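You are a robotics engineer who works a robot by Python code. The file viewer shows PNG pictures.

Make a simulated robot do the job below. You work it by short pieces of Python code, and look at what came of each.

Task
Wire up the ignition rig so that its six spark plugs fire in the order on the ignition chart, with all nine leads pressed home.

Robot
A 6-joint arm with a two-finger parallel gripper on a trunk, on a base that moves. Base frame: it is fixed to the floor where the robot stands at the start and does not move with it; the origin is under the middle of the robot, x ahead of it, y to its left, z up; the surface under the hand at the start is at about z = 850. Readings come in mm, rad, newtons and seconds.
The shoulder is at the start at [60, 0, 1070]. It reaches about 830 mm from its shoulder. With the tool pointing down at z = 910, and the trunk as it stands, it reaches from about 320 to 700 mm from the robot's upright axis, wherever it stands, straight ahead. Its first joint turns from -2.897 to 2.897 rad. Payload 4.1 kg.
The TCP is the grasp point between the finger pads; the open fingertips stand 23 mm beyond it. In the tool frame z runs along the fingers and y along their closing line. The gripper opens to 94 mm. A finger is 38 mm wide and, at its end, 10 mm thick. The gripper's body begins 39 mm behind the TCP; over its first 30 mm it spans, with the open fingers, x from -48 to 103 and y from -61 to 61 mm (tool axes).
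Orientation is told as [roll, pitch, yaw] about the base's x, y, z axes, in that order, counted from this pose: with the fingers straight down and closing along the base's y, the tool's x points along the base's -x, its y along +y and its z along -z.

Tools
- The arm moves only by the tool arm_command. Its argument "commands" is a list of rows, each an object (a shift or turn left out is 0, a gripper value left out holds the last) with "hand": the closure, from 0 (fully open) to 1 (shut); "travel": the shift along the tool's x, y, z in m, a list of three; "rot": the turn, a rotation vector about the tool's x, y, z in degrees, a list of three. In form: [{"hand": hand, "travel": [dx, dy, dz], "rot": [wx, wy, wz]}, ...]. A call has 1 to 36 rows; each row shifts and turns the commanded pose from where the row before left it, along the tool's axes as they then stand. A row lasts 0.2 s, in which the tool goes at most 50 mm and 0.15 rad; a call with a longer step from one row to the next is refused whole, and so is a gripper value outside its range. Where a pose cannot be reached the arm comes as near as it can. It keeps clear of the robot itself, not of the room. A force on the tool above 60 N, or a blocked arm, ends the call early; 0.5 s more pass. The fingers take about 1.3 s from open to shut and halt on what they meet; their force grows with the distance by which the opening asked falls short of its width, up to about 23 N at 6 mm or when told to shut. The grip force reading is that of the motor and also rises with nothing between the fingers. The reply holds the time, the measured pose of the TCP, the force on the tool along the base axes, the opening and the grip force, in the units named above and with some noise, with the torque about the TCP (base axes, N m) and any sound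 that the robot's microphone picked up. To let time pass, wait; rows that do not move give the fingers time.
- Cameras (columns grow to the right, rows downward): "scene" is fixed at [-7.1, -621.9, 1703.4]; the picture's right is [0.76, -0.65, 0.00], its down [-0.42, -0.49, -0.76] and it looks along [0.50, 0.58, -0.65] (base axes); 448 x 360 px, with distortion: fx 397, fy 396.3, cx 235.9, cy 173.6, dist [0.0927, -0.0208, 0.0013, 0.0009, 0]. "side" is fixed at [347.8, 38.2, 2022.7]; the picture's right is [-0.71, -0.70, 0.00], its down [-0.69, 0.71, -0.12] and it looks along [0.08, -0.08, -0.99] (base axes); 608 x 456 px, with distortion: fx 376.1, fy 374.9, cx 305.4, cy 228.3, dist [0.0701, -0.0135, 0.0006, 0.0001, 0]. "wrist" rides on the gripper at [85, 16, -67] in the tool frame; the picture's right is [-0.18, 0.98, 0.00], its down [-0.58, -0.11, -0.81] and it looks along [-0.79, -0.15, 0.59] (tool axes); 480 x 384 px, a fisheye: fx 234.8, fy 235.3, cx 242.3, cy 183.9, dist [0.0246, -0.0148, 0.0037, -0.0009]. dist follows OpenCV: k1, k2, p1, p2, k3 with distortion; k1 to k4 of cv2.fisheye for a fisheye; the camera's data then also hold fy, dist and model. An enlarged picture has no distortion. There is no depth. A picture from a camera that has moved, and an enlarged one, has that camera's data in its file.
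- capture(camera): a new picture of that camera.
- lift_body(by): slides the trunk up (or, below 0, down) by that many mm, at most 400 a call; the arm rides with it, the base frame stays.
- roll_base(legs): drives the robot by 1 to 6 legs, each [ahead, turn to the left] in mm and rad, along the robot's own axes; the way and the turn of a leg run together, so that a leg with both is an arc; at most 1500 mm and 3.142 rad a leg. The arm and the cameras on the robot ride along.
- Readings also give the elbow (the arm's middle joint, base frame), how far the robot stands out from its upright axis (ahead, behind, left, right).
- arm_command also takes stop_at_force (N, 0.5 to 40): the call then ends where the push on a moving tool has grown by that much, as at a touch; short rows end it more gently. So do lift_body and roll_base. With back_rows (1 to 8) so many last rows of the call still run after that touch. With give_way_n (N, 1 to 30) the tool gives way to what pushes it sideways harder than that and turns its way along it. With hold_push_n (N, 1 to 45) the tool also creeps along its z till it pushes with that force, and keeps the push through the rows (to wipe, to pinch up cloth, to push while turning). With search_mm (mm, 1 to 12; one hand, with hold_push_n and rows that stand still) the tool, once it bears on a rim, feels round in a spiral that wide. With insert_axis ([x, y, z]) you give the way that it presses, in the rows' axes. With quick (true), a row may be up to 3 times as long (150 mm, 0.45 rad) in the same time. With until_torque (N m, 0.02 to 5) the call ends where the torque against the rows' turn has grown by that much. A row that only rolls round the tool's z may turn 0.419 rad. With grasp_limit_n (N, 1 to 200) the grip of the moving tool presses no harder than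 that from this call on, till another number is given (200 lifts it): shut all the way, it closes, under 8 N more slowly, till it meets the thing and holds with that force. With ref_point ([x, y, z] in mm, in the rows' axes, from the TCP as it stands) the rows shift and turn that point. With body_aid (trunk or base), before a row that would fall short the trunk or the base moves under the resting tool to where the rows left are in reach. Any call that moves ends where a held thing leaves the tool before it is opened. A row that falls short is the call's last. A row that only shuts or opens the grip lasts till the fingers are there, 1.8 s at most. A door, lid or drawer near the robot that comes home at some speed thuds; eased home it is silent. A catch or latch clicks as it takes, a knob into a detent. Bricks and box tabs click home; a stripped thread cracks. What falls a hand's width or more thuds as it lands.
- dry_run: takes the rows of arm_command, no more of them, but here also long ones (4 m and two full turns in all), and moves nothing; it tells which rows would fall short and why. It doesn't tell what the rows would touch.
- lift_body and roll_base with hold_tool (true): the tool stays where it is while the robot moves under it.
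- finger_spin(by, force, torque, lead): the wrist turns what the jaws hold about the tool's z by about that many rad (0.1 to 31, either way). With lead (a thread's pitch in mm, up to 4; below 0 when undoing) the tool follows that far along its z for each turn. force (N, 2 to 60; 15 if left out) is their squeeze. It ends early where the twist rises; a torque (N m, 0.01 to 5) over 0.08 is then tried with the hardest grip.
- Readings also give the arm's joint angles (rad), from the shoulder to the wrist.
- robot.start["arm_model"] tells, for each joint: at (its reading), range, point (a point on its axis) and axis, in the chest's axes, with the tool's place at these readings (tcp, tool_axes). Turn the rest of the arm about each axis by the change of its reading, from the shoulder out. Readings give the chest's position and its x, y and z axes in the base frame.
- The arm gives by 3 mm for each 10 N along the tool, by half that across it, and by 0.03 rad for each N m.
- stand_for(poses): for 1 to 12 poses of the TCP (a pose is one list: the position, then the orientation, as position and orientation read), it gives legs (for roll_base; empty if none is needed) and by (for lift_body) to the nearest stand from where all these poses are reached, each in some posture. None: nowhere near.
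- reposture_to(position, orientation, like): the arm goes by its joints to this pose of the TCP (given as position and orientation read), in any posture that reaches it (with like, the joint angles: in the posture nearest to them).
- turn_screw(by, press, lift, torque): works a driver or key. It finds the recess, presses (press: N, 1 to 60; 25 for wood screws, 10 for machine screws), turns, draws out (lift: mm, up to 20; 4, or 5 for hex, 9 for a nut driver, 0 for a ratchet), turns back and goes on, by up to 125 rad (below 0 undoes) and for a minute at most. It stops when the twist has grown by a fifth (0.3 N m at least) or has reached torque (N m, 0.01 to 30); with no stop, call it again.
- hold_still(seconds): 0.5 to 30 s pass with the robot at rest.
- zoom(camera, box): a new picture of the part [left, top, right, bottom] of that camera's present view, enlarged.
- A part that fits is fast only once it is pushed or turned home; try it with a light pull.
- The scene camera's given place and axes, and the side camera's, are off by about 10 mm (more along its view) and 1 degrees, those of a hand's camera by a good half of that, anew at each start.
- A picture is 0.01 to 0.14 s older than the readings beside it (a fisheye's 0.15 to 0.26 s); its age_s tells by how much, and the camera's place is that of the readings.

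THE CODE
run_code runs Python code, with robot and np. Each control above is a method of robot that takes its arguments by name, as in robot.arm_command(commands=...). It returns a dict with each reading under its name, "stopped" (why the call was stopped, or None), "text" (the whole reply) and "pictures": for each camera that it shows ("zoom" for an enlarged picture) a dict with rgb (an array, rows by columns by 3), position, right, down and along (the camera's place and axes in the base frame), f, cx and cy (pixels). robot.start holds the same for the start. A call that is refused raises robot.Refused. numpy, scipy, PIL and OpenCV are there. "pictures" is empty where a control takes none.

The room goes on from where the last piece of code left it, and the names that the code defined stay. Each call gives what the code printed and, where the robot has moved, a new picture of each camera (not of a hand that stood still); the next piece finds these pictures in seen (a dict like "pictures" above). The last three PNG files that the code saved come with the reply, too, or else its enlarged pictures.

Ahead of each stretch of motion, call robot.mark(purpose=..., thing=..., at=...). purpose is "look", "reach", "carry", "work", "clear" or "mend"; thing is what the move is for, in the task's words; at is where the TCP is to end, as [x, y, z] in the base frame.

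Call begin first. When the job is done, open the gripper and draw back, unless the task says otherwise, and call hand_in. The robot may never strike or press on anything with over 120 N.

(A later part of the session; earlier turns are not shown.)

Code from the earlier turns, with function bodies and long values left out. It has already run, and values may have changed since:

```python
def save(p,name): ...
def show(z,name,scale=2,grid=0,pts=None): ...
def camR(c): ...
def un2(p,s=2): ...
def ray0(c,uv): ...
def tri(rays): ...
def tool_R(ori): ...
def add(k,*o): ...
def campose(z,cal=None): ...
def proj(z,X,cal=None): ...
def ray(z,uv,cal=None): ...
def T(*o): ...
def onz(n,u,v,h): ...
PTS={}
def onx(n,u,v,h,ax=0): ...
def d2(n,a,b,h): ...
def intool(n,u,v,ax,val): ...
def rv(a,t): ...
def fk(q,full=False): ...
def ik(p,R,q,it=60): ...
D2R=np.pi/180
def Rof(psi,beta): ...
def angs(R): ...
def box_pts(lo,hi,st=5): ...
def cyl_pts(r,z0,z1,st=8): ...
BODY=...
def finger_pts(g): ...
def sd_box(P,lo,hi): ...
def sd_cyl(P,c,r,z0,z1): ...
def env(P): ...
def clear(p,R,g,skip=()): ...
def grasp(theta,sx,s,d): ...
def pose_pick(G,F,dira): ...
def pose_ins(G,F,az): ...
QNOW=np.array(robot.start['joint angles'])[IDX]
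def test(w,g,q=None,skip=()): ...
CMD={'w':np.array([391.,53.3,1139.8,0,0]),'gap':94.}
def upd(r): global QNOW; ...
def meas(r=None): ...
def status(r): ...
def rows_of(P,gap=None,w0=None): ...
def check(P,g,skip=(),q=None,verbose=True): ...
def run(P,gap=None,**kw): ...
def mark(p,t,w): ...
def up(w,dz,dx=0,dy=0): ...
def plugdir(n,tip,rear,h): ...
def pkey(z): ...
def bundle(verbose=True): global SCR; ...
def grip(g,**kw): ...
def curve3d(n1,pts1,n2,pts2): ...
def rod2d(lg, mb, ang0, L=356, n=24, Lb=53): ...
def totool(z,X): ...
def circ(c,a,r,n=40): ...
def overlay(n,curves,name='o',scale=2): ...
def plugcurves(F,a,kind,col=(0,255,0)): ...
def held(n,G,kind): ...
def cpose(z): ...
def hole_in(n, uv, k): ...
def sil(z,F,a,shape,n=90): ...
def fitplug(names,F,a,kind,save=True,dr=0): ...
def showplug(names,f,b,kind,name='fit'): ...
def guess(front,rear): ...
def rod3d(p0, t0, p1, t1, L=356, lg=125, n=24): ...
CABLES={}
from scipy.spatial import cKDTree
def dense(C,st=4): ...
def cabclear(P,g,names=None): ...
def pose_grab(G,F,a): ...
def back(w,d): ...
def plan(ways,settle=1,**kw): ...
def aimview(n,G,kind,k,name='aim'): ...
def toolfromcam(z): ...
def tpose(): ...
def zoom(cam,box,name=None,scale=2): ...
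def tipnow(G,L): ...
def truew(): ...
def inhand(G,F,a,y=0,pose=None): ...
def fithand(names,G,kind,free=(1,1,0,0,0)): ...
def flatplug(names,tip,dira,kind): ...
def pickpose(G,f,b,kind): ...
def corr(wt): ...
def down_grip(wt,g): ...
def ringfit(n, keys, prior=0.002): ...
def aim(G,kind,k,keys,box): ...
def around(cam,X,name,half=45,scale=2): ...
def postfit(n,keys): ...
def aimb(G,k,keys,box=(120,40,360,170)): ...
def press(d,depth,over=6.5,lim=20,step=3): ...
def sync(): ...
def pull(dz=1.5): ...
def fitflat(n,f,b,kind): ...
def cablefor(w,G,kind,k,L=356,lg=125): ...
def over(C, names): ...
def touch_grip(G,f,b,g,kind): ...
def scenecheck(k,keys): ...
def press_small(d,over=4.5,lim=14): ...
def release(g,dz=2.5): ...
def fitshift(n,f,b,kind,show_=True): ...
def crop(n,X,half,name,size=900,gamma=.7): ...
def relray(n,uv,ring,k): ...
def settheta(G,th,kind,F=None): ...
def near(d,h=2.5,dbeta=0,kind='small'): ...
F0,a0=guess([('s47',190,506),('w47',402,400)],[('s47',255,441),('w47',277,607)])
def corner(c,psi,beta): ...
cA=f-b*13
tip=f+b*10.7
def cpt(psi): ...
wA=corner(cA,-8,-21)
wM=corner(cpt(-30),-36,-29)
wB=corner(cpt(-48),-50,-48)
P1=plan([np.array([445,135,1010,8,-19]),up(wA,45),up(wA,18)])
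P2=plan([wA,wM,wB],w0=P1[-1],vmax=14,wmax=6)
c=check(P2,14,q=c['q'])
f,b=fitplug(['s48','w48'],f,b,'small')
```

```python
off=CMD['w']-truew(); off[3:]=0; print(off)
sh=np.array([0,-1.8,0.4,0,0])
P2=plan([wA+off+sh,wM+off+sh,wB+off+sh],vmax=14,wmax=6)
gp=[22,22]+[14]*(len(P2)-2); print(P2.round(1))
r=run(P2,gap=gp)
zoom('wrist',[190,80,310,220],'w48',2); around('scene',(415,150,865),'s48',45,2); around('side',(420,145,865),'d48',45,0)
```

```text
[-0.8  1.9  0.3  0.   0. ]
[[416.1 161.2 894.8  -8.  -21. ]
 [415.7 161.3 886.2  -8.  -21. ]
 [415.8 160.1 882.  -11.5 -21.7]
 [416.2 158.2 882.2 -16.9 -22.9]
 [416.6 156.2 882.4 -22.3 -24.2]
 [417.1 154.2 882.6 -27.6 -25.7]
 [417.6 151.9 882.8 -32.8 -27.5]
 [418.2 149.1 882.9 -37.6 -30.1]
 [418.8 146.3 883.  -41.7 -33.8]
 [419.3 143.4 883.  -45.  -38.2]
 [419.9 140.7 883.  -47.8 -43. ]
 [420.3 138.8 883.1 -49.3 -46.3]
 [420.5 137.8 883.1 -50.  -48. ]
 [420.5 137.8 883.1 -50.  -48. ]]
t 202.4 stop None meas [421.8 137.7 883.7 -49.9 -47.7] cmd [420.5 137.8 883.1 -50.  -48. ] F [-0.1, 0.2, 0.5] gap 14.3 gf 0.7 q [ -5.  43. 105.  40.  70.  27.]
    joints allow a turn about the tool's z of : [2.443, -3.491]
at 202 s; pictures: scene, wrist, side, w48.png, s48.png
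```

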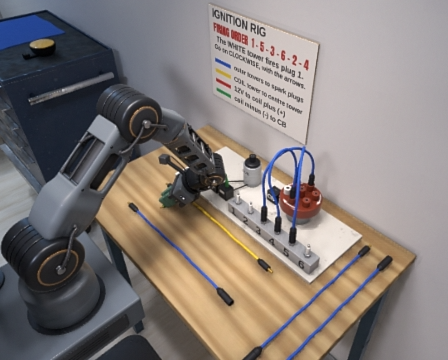

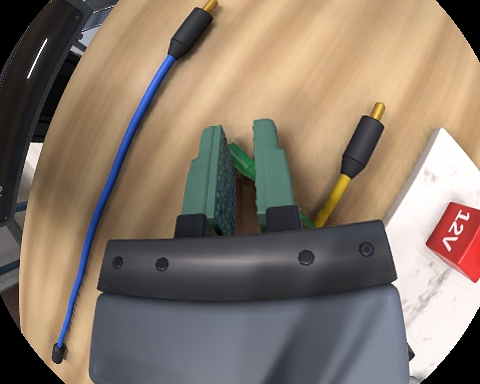

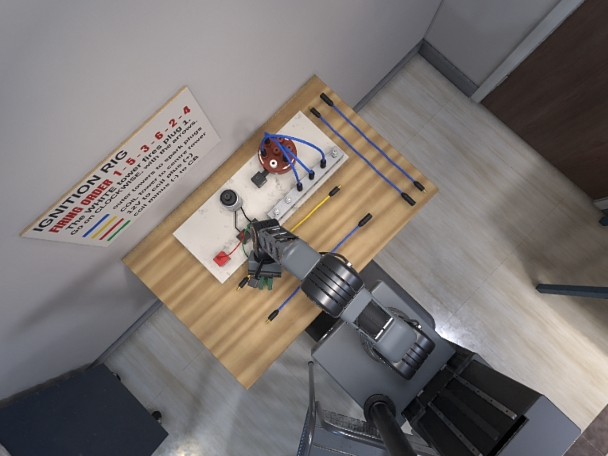

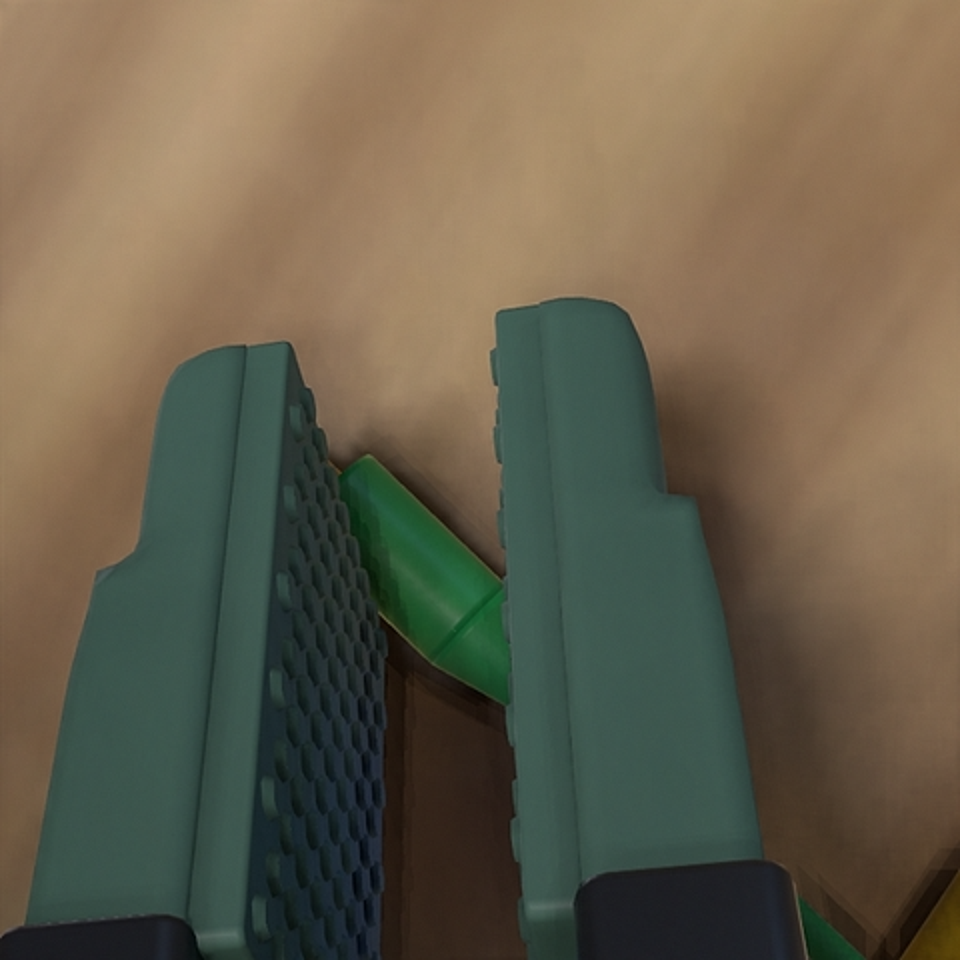

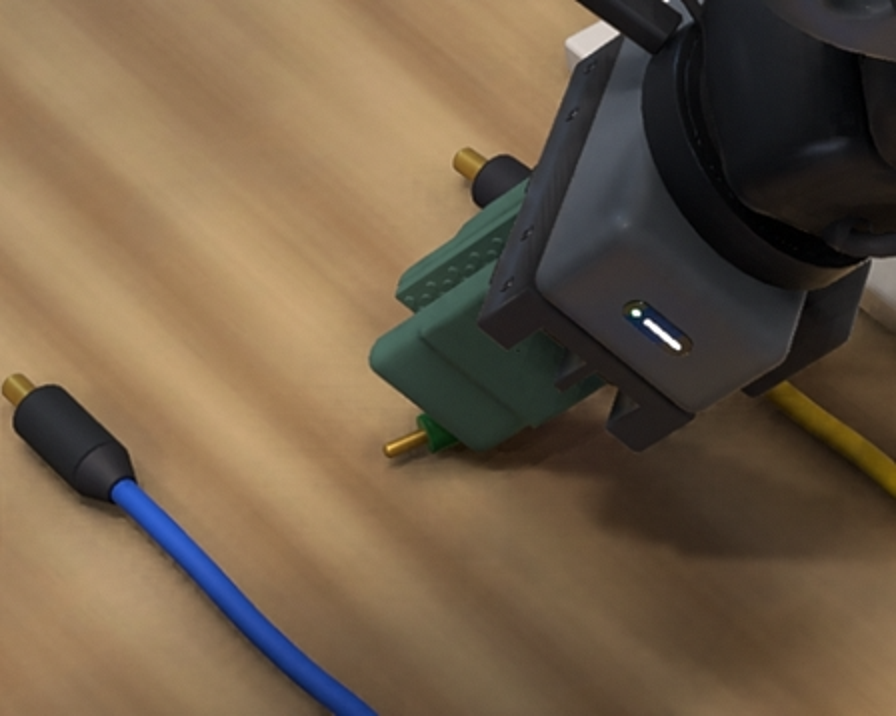

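```python
around('side',(490,120,890),'d49',110,1.6); zoom('wrist',[190,120,420,300],'w49',2); around('scene',(500,110,900),'s49',120,2)
```

```text
at 202 s; pictures: d49.png, w49.png, s49.png
```

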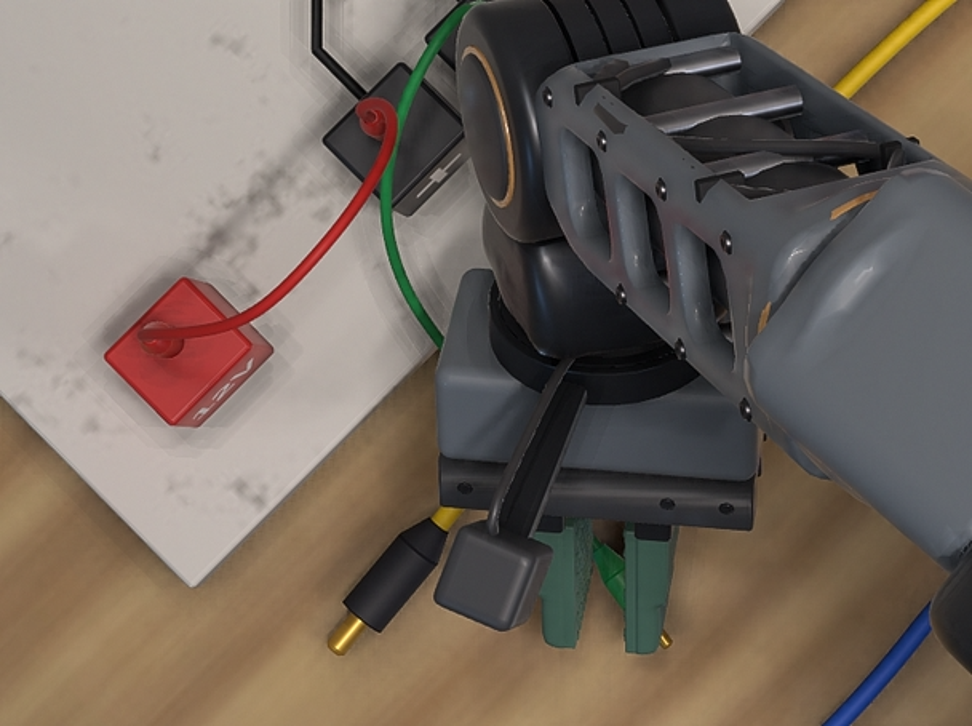

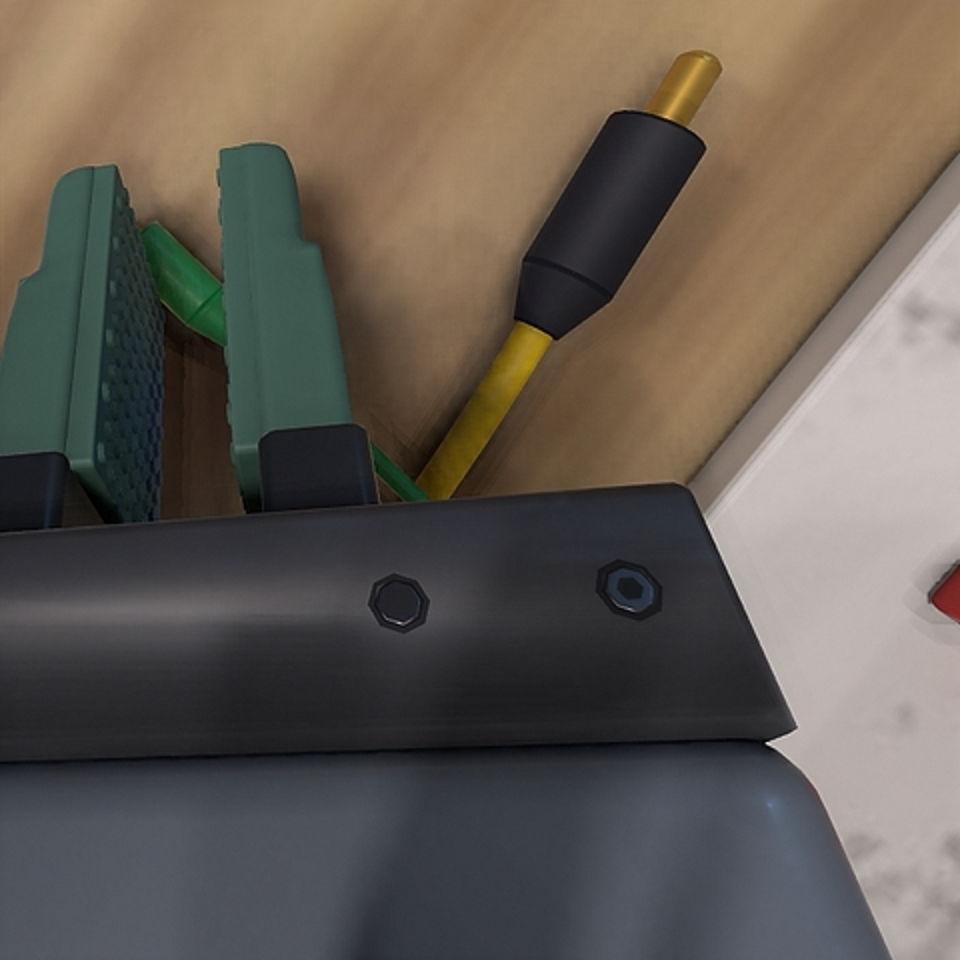

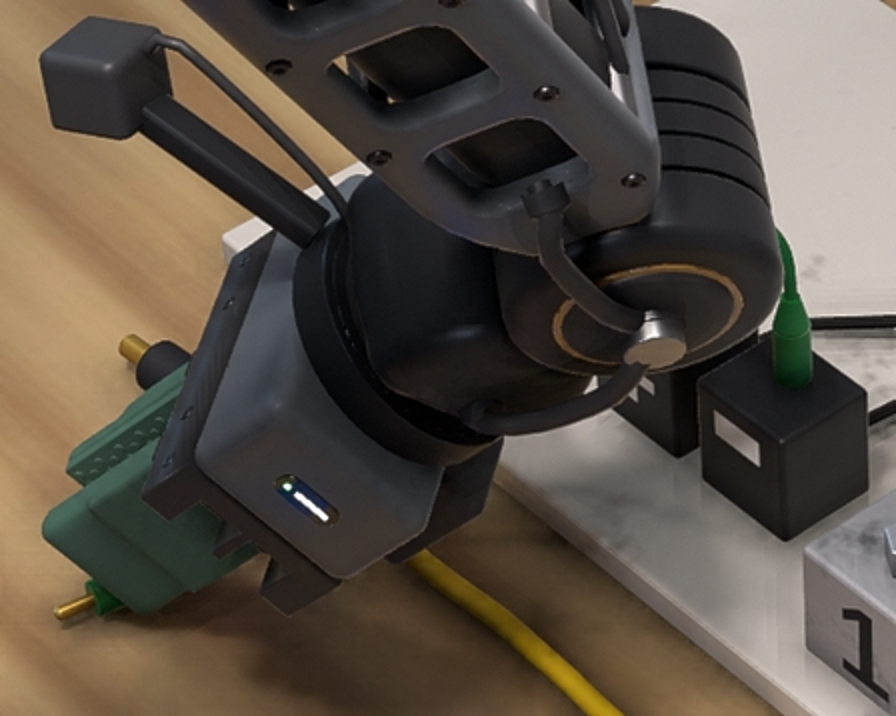

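```python
for th,s in [(30,13.5),(34,13.5),(38,13.5),(42,13.5)]:
    Gt=grasp(th,1,s,3.5); print('theta',th)
    for az in list(range(100,200,6))+[183]:
        w=pose_ins(Gt,PTS['CB'],az); R=Rof(*w[3:]); cl=clear(w[:3],R,17,('CB',))
        if cl[0][0]>-1.5: print('   ',az,cl[:3],test(w,17,np.radians([-10,35,80,-25,40,50]),skip=('CB',))[:2])
```

```text
theta 30
    148 [(5.7, 'cam', 'MI'), (12.4, 'body', 'coil'), (14.3, 'finger', 'cap')] ([1, 41, 92, -38, 25, 63], np.float64(0.0))
    154 [(13.5, 'finger', 'cap'), (17.2, 'cam', 'P1'), (18.7, 'body', 'coil')] ([2, 40, 94, -34, 22, 53], np.float64(0.0))
    160 [(4.5, 'cam', 'P1'), (13.0, 'finger', 'cap'), (18.4, 'body', 'W')] ([3, 40, 95, -27, 19, 41], np.float64(0.0))
    184 [(3.6, 'cam', 'P2'), (5.9, 'body', 'W'), (6.5, 'cam', 'P1')] ([8, 39, 95, 22, 17, -32], np.float64(0.0))
    183 [(4.3, 'cam', 'P1'), (5.6, 'cam', 'P2'), (6.8, 'body', 'W')] ([8, 39, 95, 20, 17, -29], np.float64(0.0))
theta 34
    148 [(5.7, 'cam', 'MI'), (12.0, 'body', 'coil'), (14.3, 'finger', 'cap')] ([0, 41, 95, -51, 23, 76], np.float64(0.0))
    154 [(10.3, 'cam', 'MI'), (10.4, 'cam', 'rail'), (13.5, 'finger', 'cap')] ([1, 40, 96, -48, 18, 68], np.float64(0.0))
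    160 [(4.5, 'cam', 'P1'), (9.4, 'cam', 'rail'), (13.0, 'finger', 'cap')] ([3, 39, 98, -43, 14, 57], np.float64(0.0))
    184 [(3.7, 'cam', 'P2'), (4.9, 'body', 'W'), (6.9, 'cam', 'P1')] ([9, 39, 98, 37, 12, -47], np.float64(0.0))
    183 [(4.7, 'cam', 'P1'), (5.5, 'body', 'W'), (5.7, 'cam', 'P2')] ([9, 39, 98, 34, 11, -43], np.float64(0.0))
theta 38
    148 [(0.0, 'cam', 'MI'), (11.6, 'body', 'coil'), (13.7, 'cam', 'rail')] ([-1, 41, 97, -66, 21, 91], np.float64(0.0))
    154 [(1.4, 'cam', 'MI'), (3.3, 'cam', 'rail'), (13.5, 'finger', 'cap')] ([1, 40, 99, -68, 17, 88], np.float64(0.0))
    160 [(-0.8, 'cam', 'rail'), (3.9, 'cam', 'P1'), (13.0, 'finger', 'cap')] ([2, 39, 100, -69, 12, 82], np.float64(0.0))
    184 [(2.6, 'cam', 'rail'), (3.8, 'cam', 'P2'), (5.7, 'body', 'W')] ([9, 39, 101, 67, 9, -77], np.float64(0.0))
    183 [(2.7, 'cam', 'rail'), (5.0, 'cam', 'P1'), (5.8, 'cam', 'P2')] ([9, 39, 101, 66, 8, -75], np.float64(0.0))
theta 42
    154 [(-0.9, 'cam', 'rail'), (0.5, 'cam', 'MI'), (12.9, 'cam', 'P1')] ([0, 40, 101, -89, 17, 109], np.float64(0.0))
at 202 s; pictures: none, as the robot has not moved
```

```python
r=grip(0,grasp_limit_n=7)
zoom('wrist',[190,80,310,220],'wh',2); around('scene',(415,150,865),'s48',45,2); around('side',(470,120,890),'d49',110,1.6)
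```

```text
t 203.7 stop None meas [421.4 137.5 883.8 -49.9 -47.7] cmd [420.5 137.8 883.1 -50.  -48. ] F [0.3, -0.1, 0.5] gap 6.7 gf 15.4 q [ -5.  43. 105.  40.  70.  27.]
    mean force : [0.13, -0.11, 0.39]
    joints allow a turn about the tool's z of : [2.443, -3.491]
at 204 s; pictures: scene, wrist, side, wh.png, s48.png, d49.png
```

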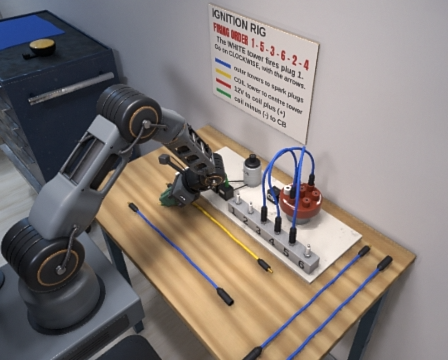

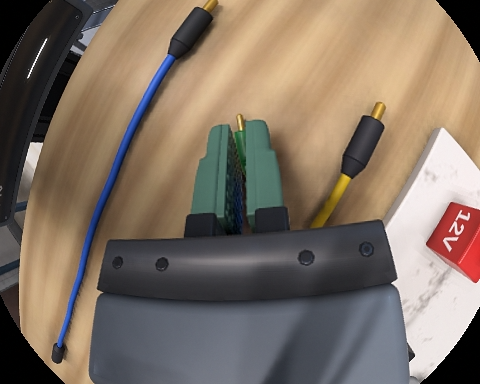

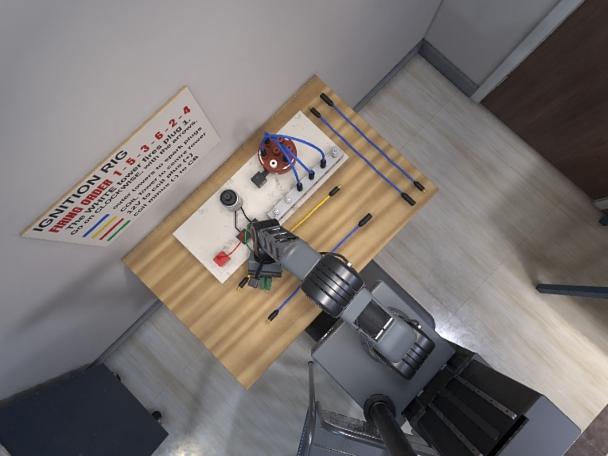

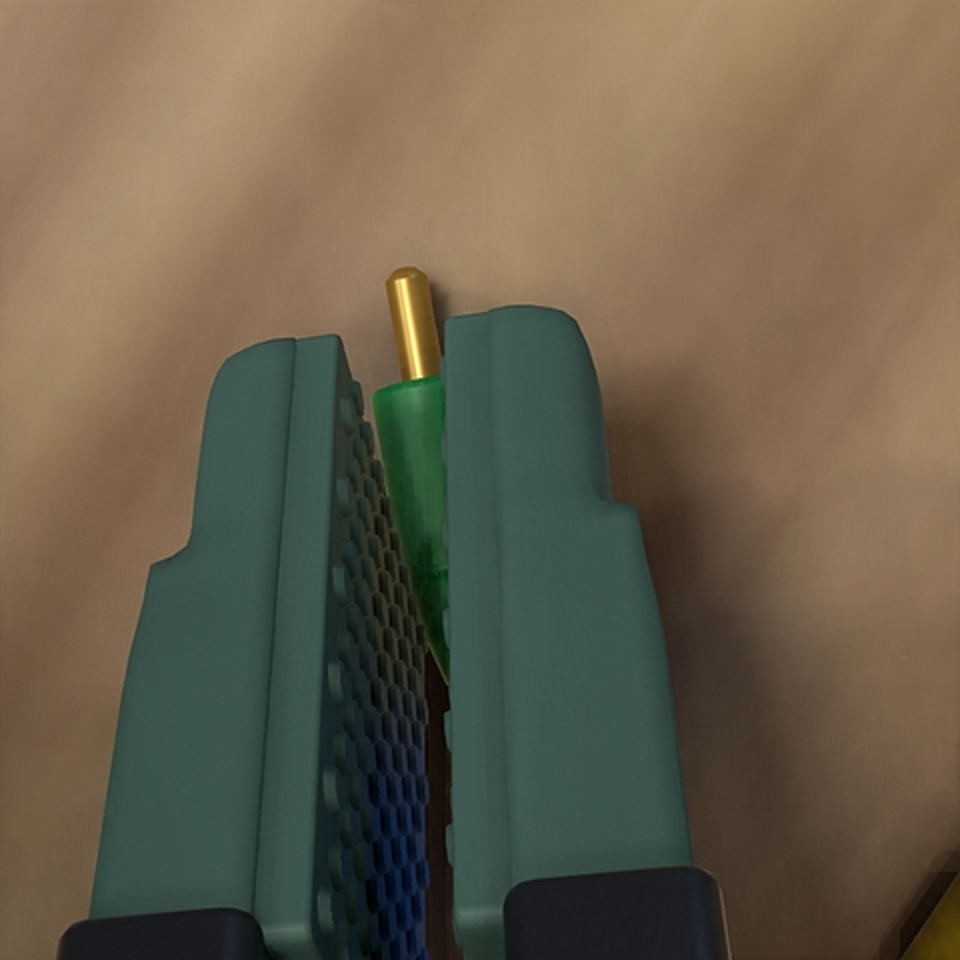

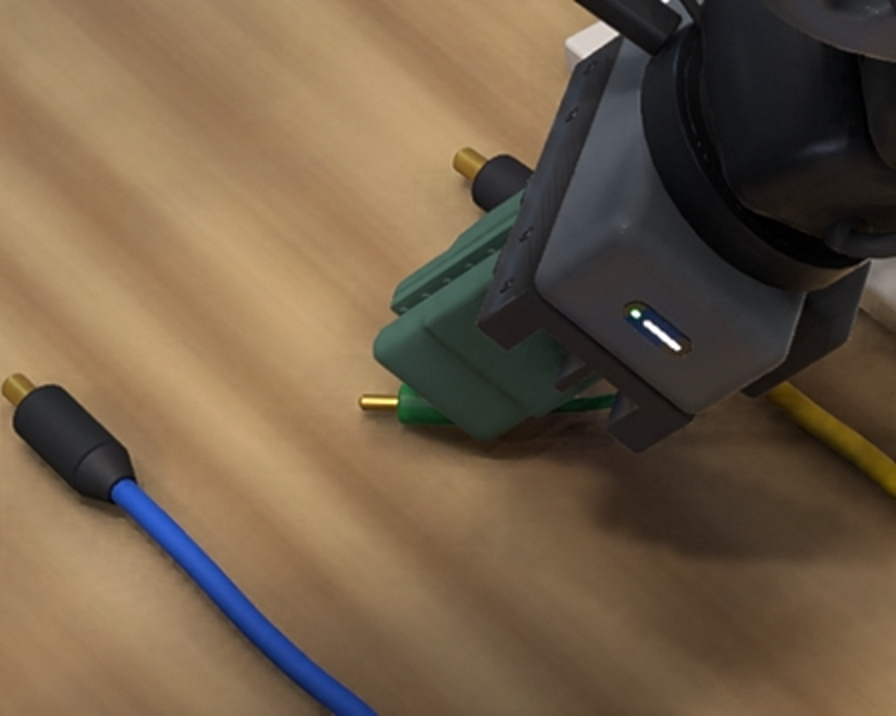

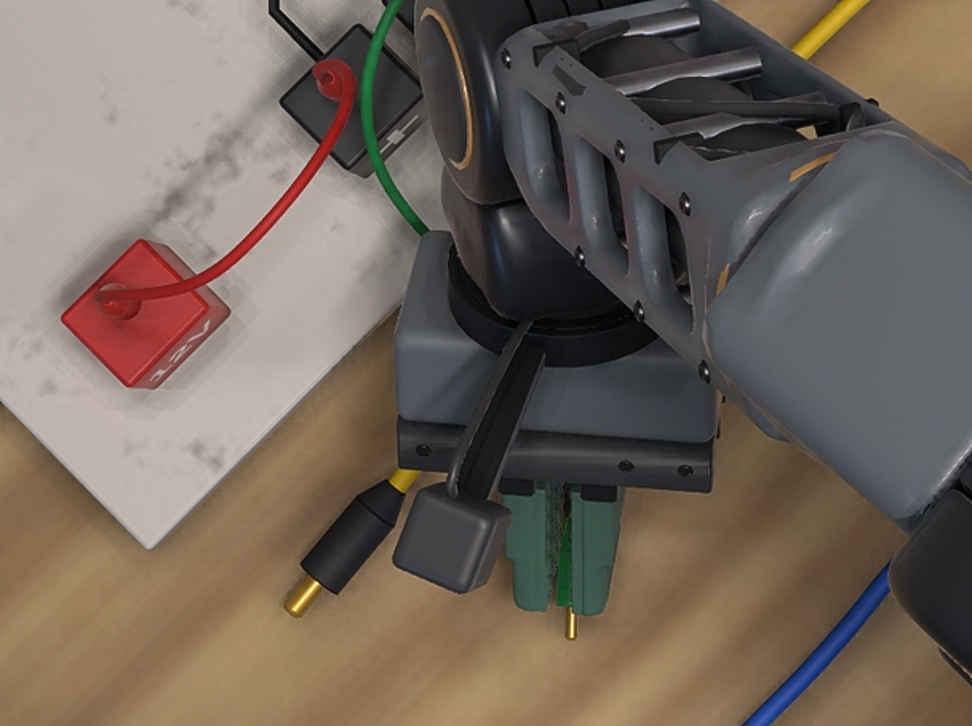

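```python
p,R,ax,pt=fk(QNOW,True); wc=p-R[:,2]*177; a6=ax[4]; print(wc,a6)
around('scene',wc,'s49',110,0); around('side',wc,'d49',110,0)
cur=[(circ(wc+a6*s,a6,r),col) for s,r,col in [(50,40,(0,255,0)),(-50,40,(255,255,0)),(0,45,(0,255,255))]]
overlay('s49',cur,'o1',2); overlay('d49',cur,'o2',1)
```

```text
[ 506.9   35.9 1004.2] [0.5 0.8 0.3]
at 204 s; pictures: o1.png, o2.png
```

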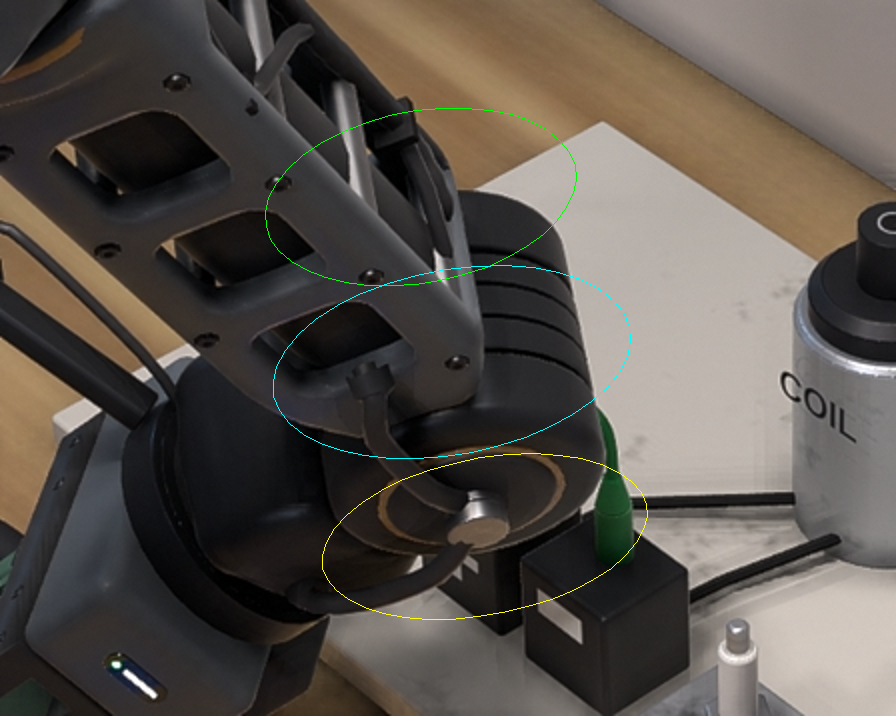

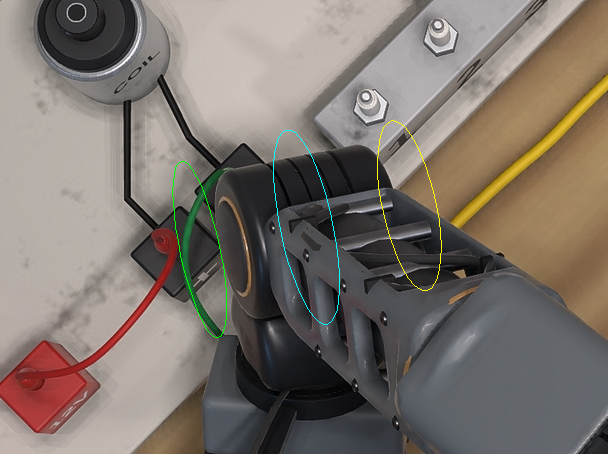

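```python
def wristpts(q):
    p,R,ax,pt=fk(q,True); wc=p-R[:,2]*177; a=ax[4]
    return np.vstack([circ(wc+a*s,a,36,36) for s in np.linspace(-38,38,9)]+[circ(wc+a*s,a,r,24) for s,r in [(-40,25),(40,25),(-42,12),(42,12),(-52,8)]]+[circ(p-R[:,2]*s,R[:,2],r,36) for s,r in [(104,42),(118,42),(130,36),(145,36),(160,36)]])
def wclear(w,q=None):
    q,e=ik(w[:3],Rof(*w[3:]),QNOW if q is None else q,200); Pw=wristpts(q); tr=cKDTree(Pw)
    o=[(round(float(v.min()),1),k) for k,v in env(Pw).items()]+[(round(float(tr.query(dense(C))[0].min()-3),1),'cab'+k) for k,C in CABLES.items()]
    return sorted(o)[:4]
F0,a0=guess([('s48',398,403),('wh',418,392)],[('s48',360,402),('wh',407,268)]); a0=-a0; print(F0,a0)
f,b=fitplug(['s48','wh'],F0,a0,'small')
for psi in (-50,-46,-42):
  for beta in (-56,-58,-60):
    c_=np.array([f[0]+13.5*np.cos(psi*D2R),f[1]+13.5*np.sin(psi*D2R),850]); w=corner(c_,psi,beta); R=Rof(psi,beta)
    print(psi,beta,w[:3].round(),wclear(w),[round(float((BODY[k]@R.T+w[:3])[:,2].min()),1) for k in ('block','body')])
```

```text
guess len 10.8 [0.5 0.5] [1.3 1.3]
[400.8 156.6 855.9] [-0.6  0.8 -0.1]
F [399.  154.3 855.7] dir 121.8 dip 17.3 moved [-3.5 -2.7  2.6  2.9  1.5] score 0.58
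-50 -56 [413. 138. 879.] [(26.5, 'P1'), (33.5, 'MI'), (34.7, 'cabred'), (37.9, 'rail')] [866.8, 877.2]
-50 -58 [414. 137. 878.] [(21.4, 'P1'), (27.1, 'MI'), (31.9, 'rail'), (35.5, 'cabred')] [864.1, 875.2]
-50 -60 [414. 136. 878.] [(15.8, 'P1'), (21.2, 'MI'), (25.9, 'rail'), (33.9, 'PL')] [861.4, 873.2]
-46 -56 [414. 139. 879.] [(23.1, 'cabred'), (23.3, 'P1'), (29.6, 'MI'), (34.9, 'PL')] [866.8, 877.2]
-46 -58 [415. 138. 878.] [(17.2, 'P1'), (23.3, 'MI'), (23.6, 'cabred'), (28.7, 'rail')] [864.1, 875.2]
-46 -60 [416. 137. 878.] [(11.0, 'P1'), (16.8, 'MI'), (22.1, 'rail'), (24.4, 'cabred')] [861.4, 873.2]
-42 -56 [415. 140. 879.] [(11.0, 'cabred'), (25.2, 'MI'), (27.1, 'P1'), (30.1, 'PL')] [866.8, 877.2]
-42 -58 [416. 139. 878.] [(11.9, 'cabred'), (19.0, 'MI'), (21.7, 'P1'), (24.7, 'PL')] [864.1, 875.2]
-42 -60 [417. 138. 878.] [(12.4, 'MI'), (12.5, 'cabred'), (16.9, 'P1'), (20.2, 'PL')] [861.4, 873.2]
at 204 s; pictures: fit.png
```

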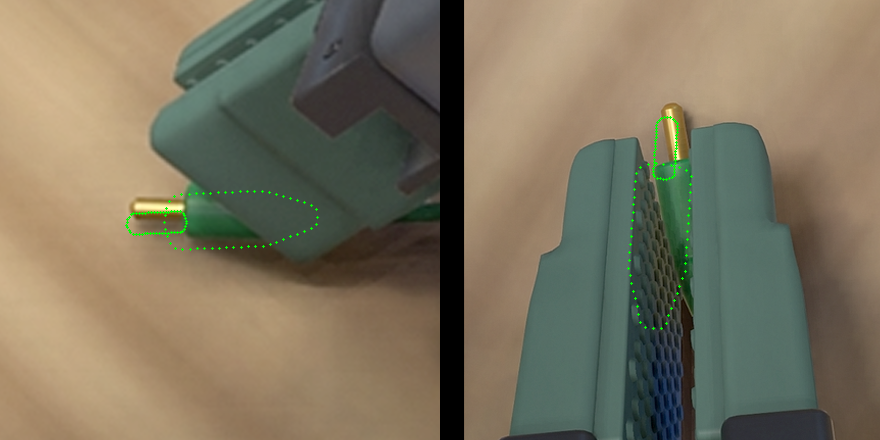

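```python
f=np.array([400.8,156.6,855.]); b=np.array([np.cos(133*D2R),np.sin(133*D2R),0])
off=CMD['w']-truew(); off[3:]=0; print(off, truew())
mark('mend','green lead, second plug: take a full grip',corner(f-b*13.5-[0,0,5],-47,-59))
r=grip(14,grasp_limit_n=200)
wC=corner(f-b*13.5-[0,0,3],-47,-59)+off
r=run(plan([wC],vmax=14,wmax=5))
zoom('wrist',[190,80,310,220],'w48',2); around('scene',(405,150,860),'s48',45,2)
f,b=fitflat('w48',f,b,'small')
```

```text
[ 1.2  0.6 -0.1  0.   0. ] [419.3 137.3 883.2 -49.8 -47.8]
t 204.5 stop None meas [421.4 137.6 883.7 -49.9 -47.7] cmd [420.5 137.8 883.1 -50.  -48. ] F [0.7, 0.8, -0.1] gap 13.3 gf 0.1 q [ -5.  43. 105.  40.  70.  27.]
    mean force : [0.05, -0.01, -0.07]
    joints allow a turn about the tool's z of : [2.443, -3.491]
t 205.9 stop None meas [419.3 137.9 882.  -47.2 -58.9] cmd [418. 140. 880. -47. -59.] F [-0.8, 0.3, -0.6] gap 13.3 gf 0.0 q [ -3.  50. 100.  42.  80.  23.]
    joints allow a turn about the tool's z of : [2.443, -3.316]
flat F [404.2 151.5 855. ] dir 133.6 moved [ 3.5 -5.   0.2]
at 206 s; pictures: scene, wrist, side, w48.png, s48.png, fit.png
```

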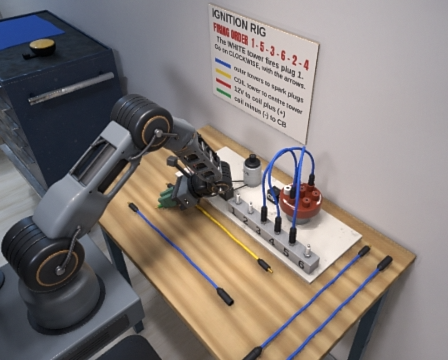

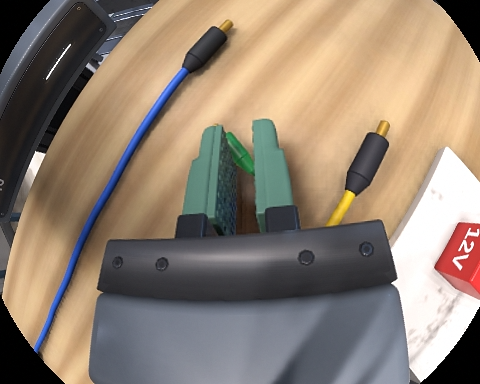

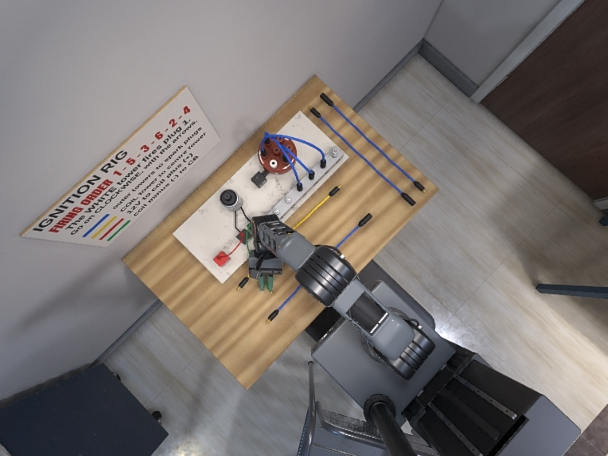

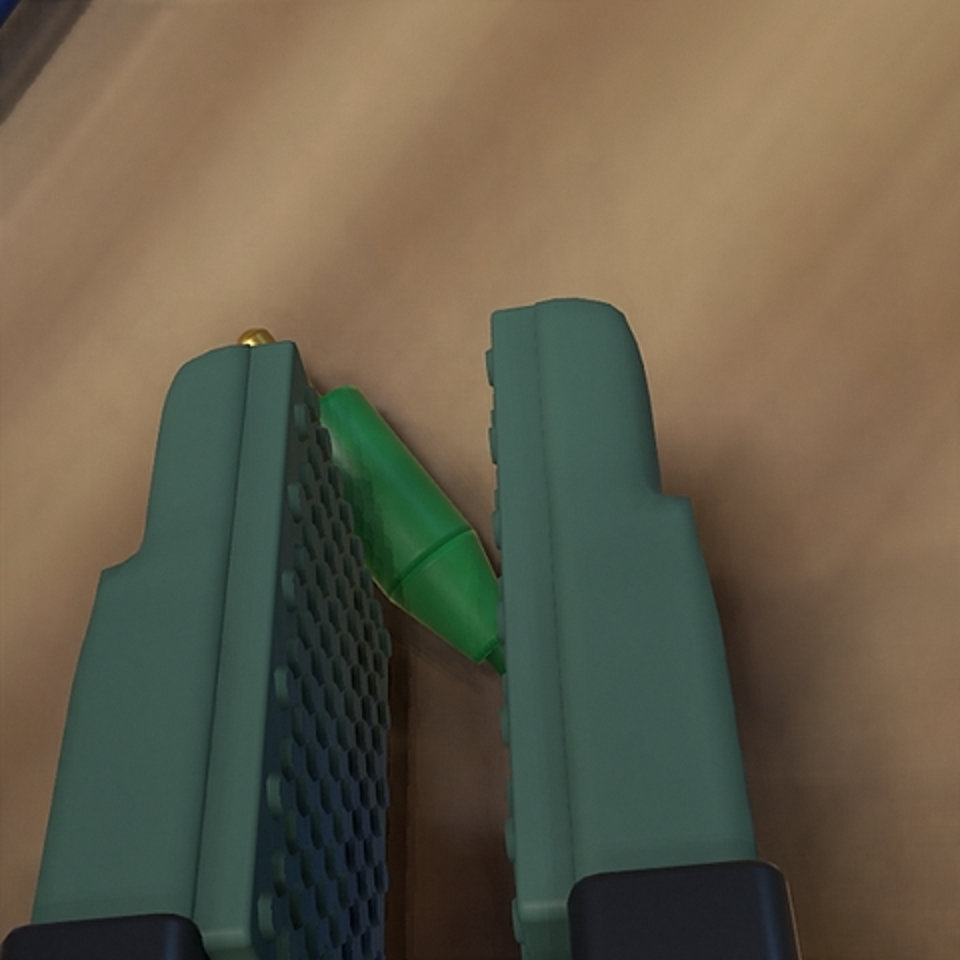

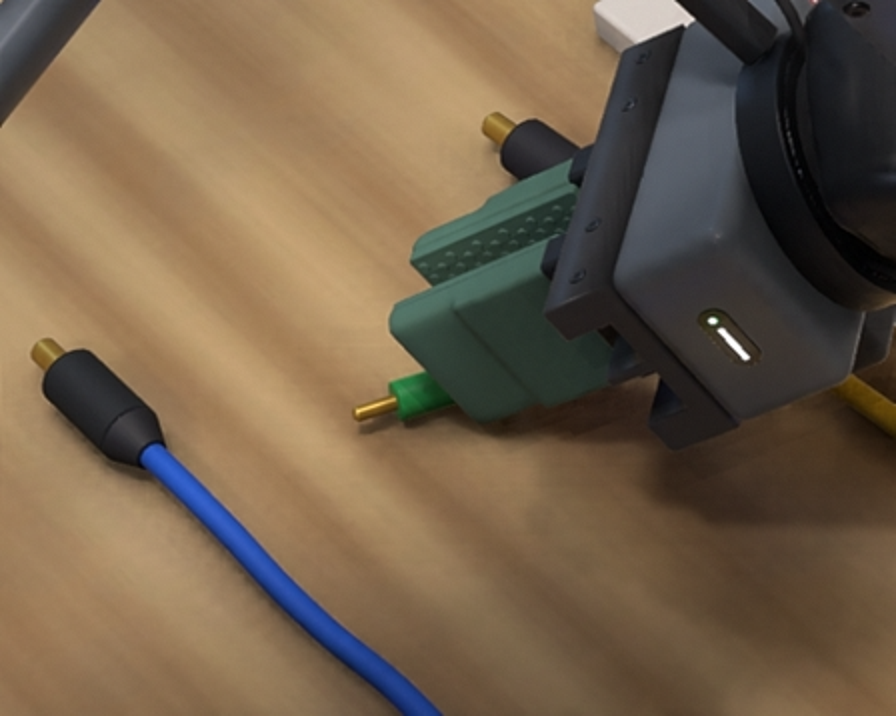

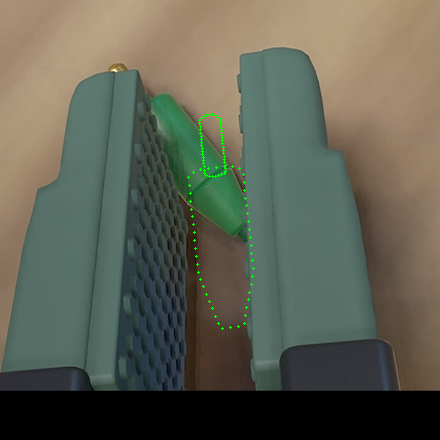

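```python
J=onz('w48',430,565,855); Rr=onz('w48',492,651,855); tp=onz('w48',250,335,855); print(J,Rr,tp,np.linalg.norm(Rr-tp), np.degrees(np.arctan2(*(tp-Rr)[1::-1])))
p,R=tpose(); cc=p+R@np.array([-19,0,23.]); print('corner',cc)
u=np.array([np.cos(133*D2R),np.sin(133*D2R),0]); v=R[:,1]
for n,x in [('junction',J),('rear',Rr),('tip',tp)]: print(n,(x-cc)@u,(x-cc)@v)
print(T(('s48',355,414),('w48',250,335)))
```

```text
[404.5 148.9 855. ] [414.2 145.9 855. ] [376.4 156.5 855. ] 39.33320152560811 164.30877025351552
corner [411.1 145.8 852.8]
junction 6.74027827971344 -2.676182945791495
rear -2.071375119352434 2.377889062772512
tip 31.534097966020326 -18.18445648980042
(array([378. , 155.4, 856.4]), [np.float64(1.2338390832655042), np.float64(1.2338390832655304)])
at 206 s; pictures: none, as the robot has not moved
```

```python
b=(tp-Rr)/np.linalg.norm(tp-Rr); cT=J+b*6.5; cT[2]=852.5
off=CMD['w']-truew(); off[3:]=0
wC=corner(cT,-44,-59)+off; print(wC,wclear(wC))
r=run(plan([wC],vmax=10,wmax=4),gap=18)
zoom('wrist',[190,80,310,220],'w48',2); around('scene',(400,150,860),'s48',45,2)
```

```text
[405.6 145.3 879.7 -44.  -59. ] [(18.5, 'cabred'), (25.5, 'MI'), (25.9, 'P1'), (28.3, 'PL')]
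t 207.1 stop None meas [406.4 144.  881.3 -44.2 -59. ] cmd [405.6 145.3 879.7 -44.  -59. ] F [0.3, -0.1, 0.3] gap 17.4 gf 0.1 q [ -5.  49. 102.  41.  80.  22.]
    joints allow a turn about the tool's z of : [2.618, -3.316]
at 207 s; pictures: scene, wrist, side, w48.png, s48.png
```

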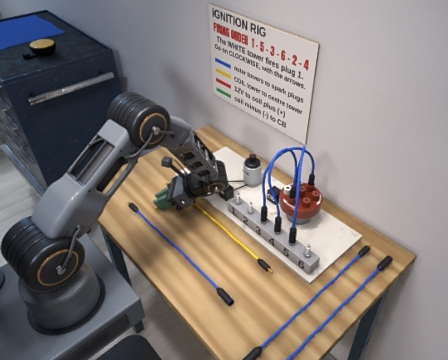

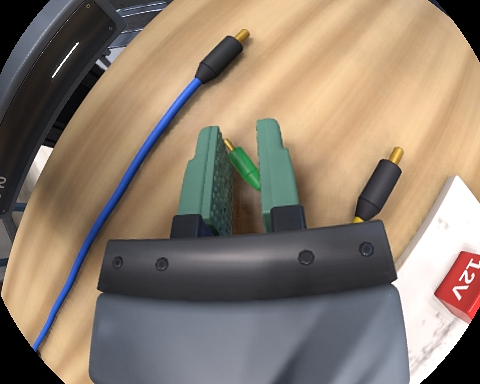

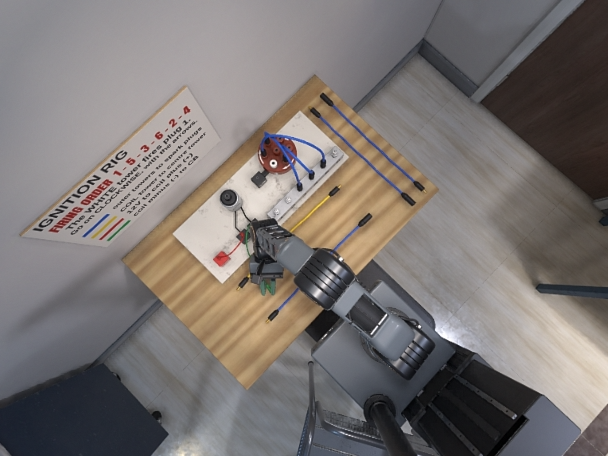

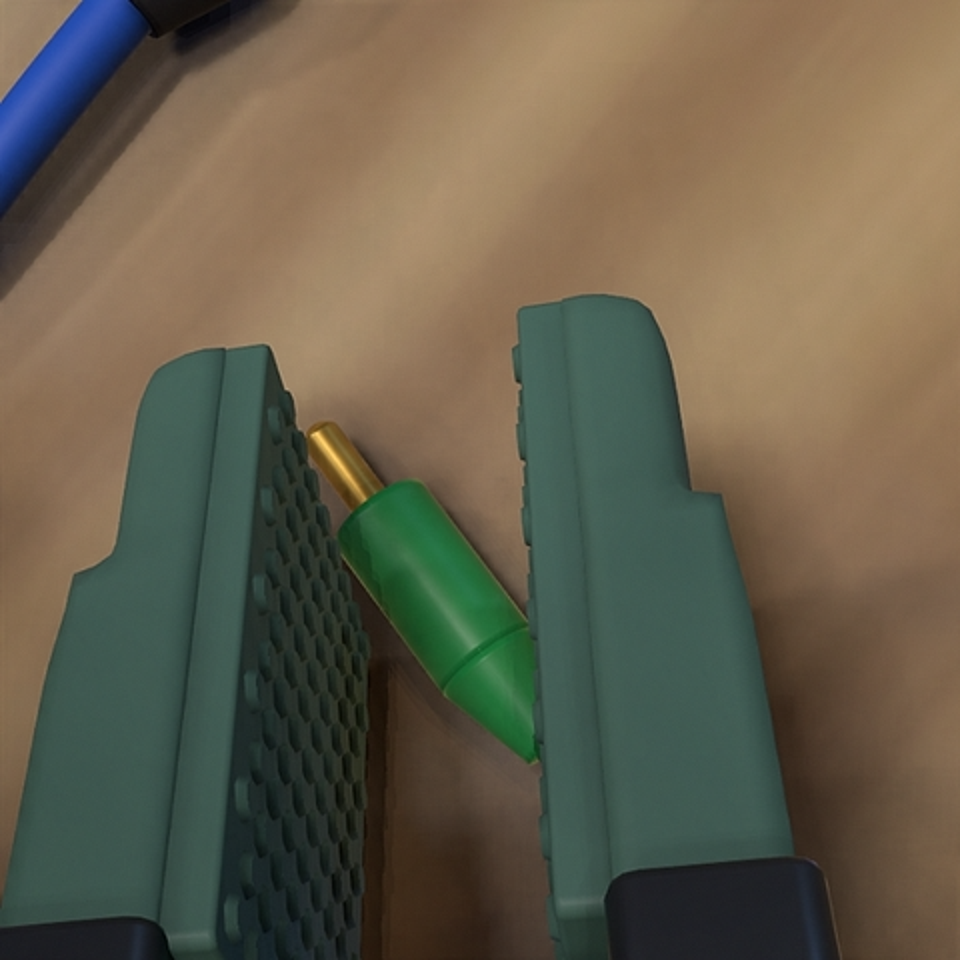

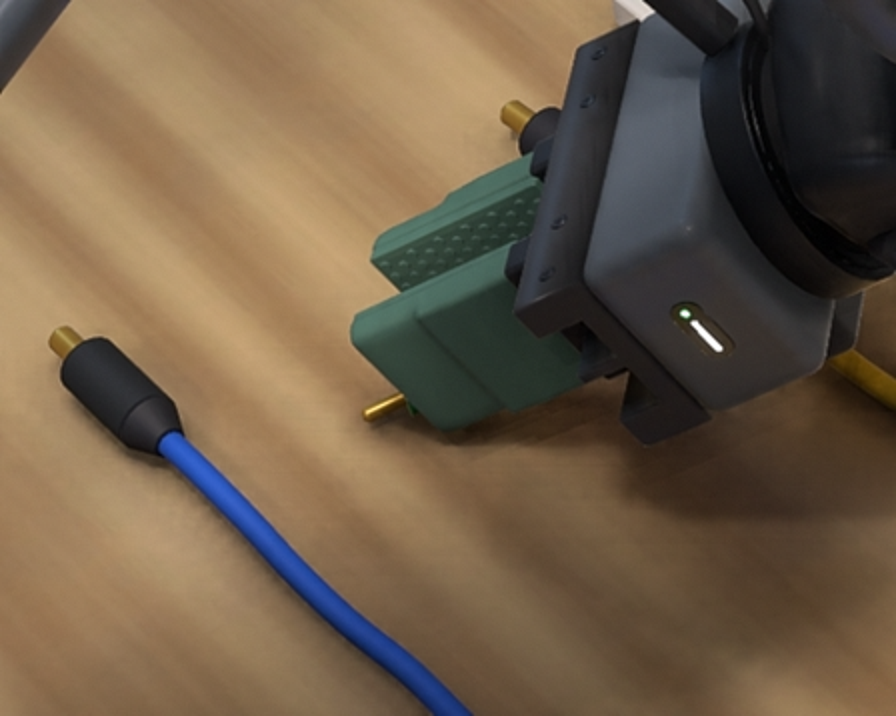

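```python
w=CMD['w'].copy()
r=run(np.array([up(w,z) for z in (-1,-2,-3,-4,-5,-6)]),stop_at_force=2.5); print(truew(), (tpose()[0]+tpose()[1]@np.array([-19,0,23.])))
r=grip(0,grasp_limit_n=7)
if 8<r['finger_gap']<10.6: r=grip(0,grasp_limit_n=200)
zoom('wrist',[190,80,310,220],'wh',2); around('scene',(400,150,860),'s48',45,2)
```

```text
t 208.8 stop stopped in row 4: the force on the tool changed by as much as was asked; the commanded pose now lies on the row's line, as far along as the tool got meas [406.6 144.4 877.3 -44.2 -59. ] cmd [406.6 144.4 877.3 -44.2 -59. ] F [0.0, 0.2, 0.4] gap 17.4 gf 0.0 q [ -5.  49. 101.  41.  80.  22.]
    joints allow a turn about the tool's z of : [2.618, -3.316]
    stopped in row 4 : the force on the tool changed by as much as was asked; the commanded pose now lies on the row's line, as far along as the tool got
[404.5 143.5 878.4 -44.3 -58.9] [397.5 150.3 850.2]
t 210.0 stop None meas [406.7 144.4 877.3 -44.1 -59. ] cmd [406.6 144.4 877.3 -44.2 -59. ] F [0.5, -0.2, -1.2] gap 9.6 gf 13.8 q [ -5.  49. 101.  41.  80.  22.]
    mean force : [0.07, -0.22, 0.08]
    joints allow a turn about the tool's z of : [2.618, -3.316]
t 210.3 stop None meas [406.8 144.5 877.3 -44.1 -59. ] cmd [406.6 144.4 877.3 -44.2 -59. ] F [0.0, 0.3, 0.1] gap 9.0 gf 22.8 q [ -5.  49. 101.  41.  80.  22.]
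    mean force : [0.07, 0.13, -0.13]
    joints allow a turn about the tool's z of : [2.618, -3.316]
at 210 s; pictures: scene, wrist, side, wh.png, s48.png
```

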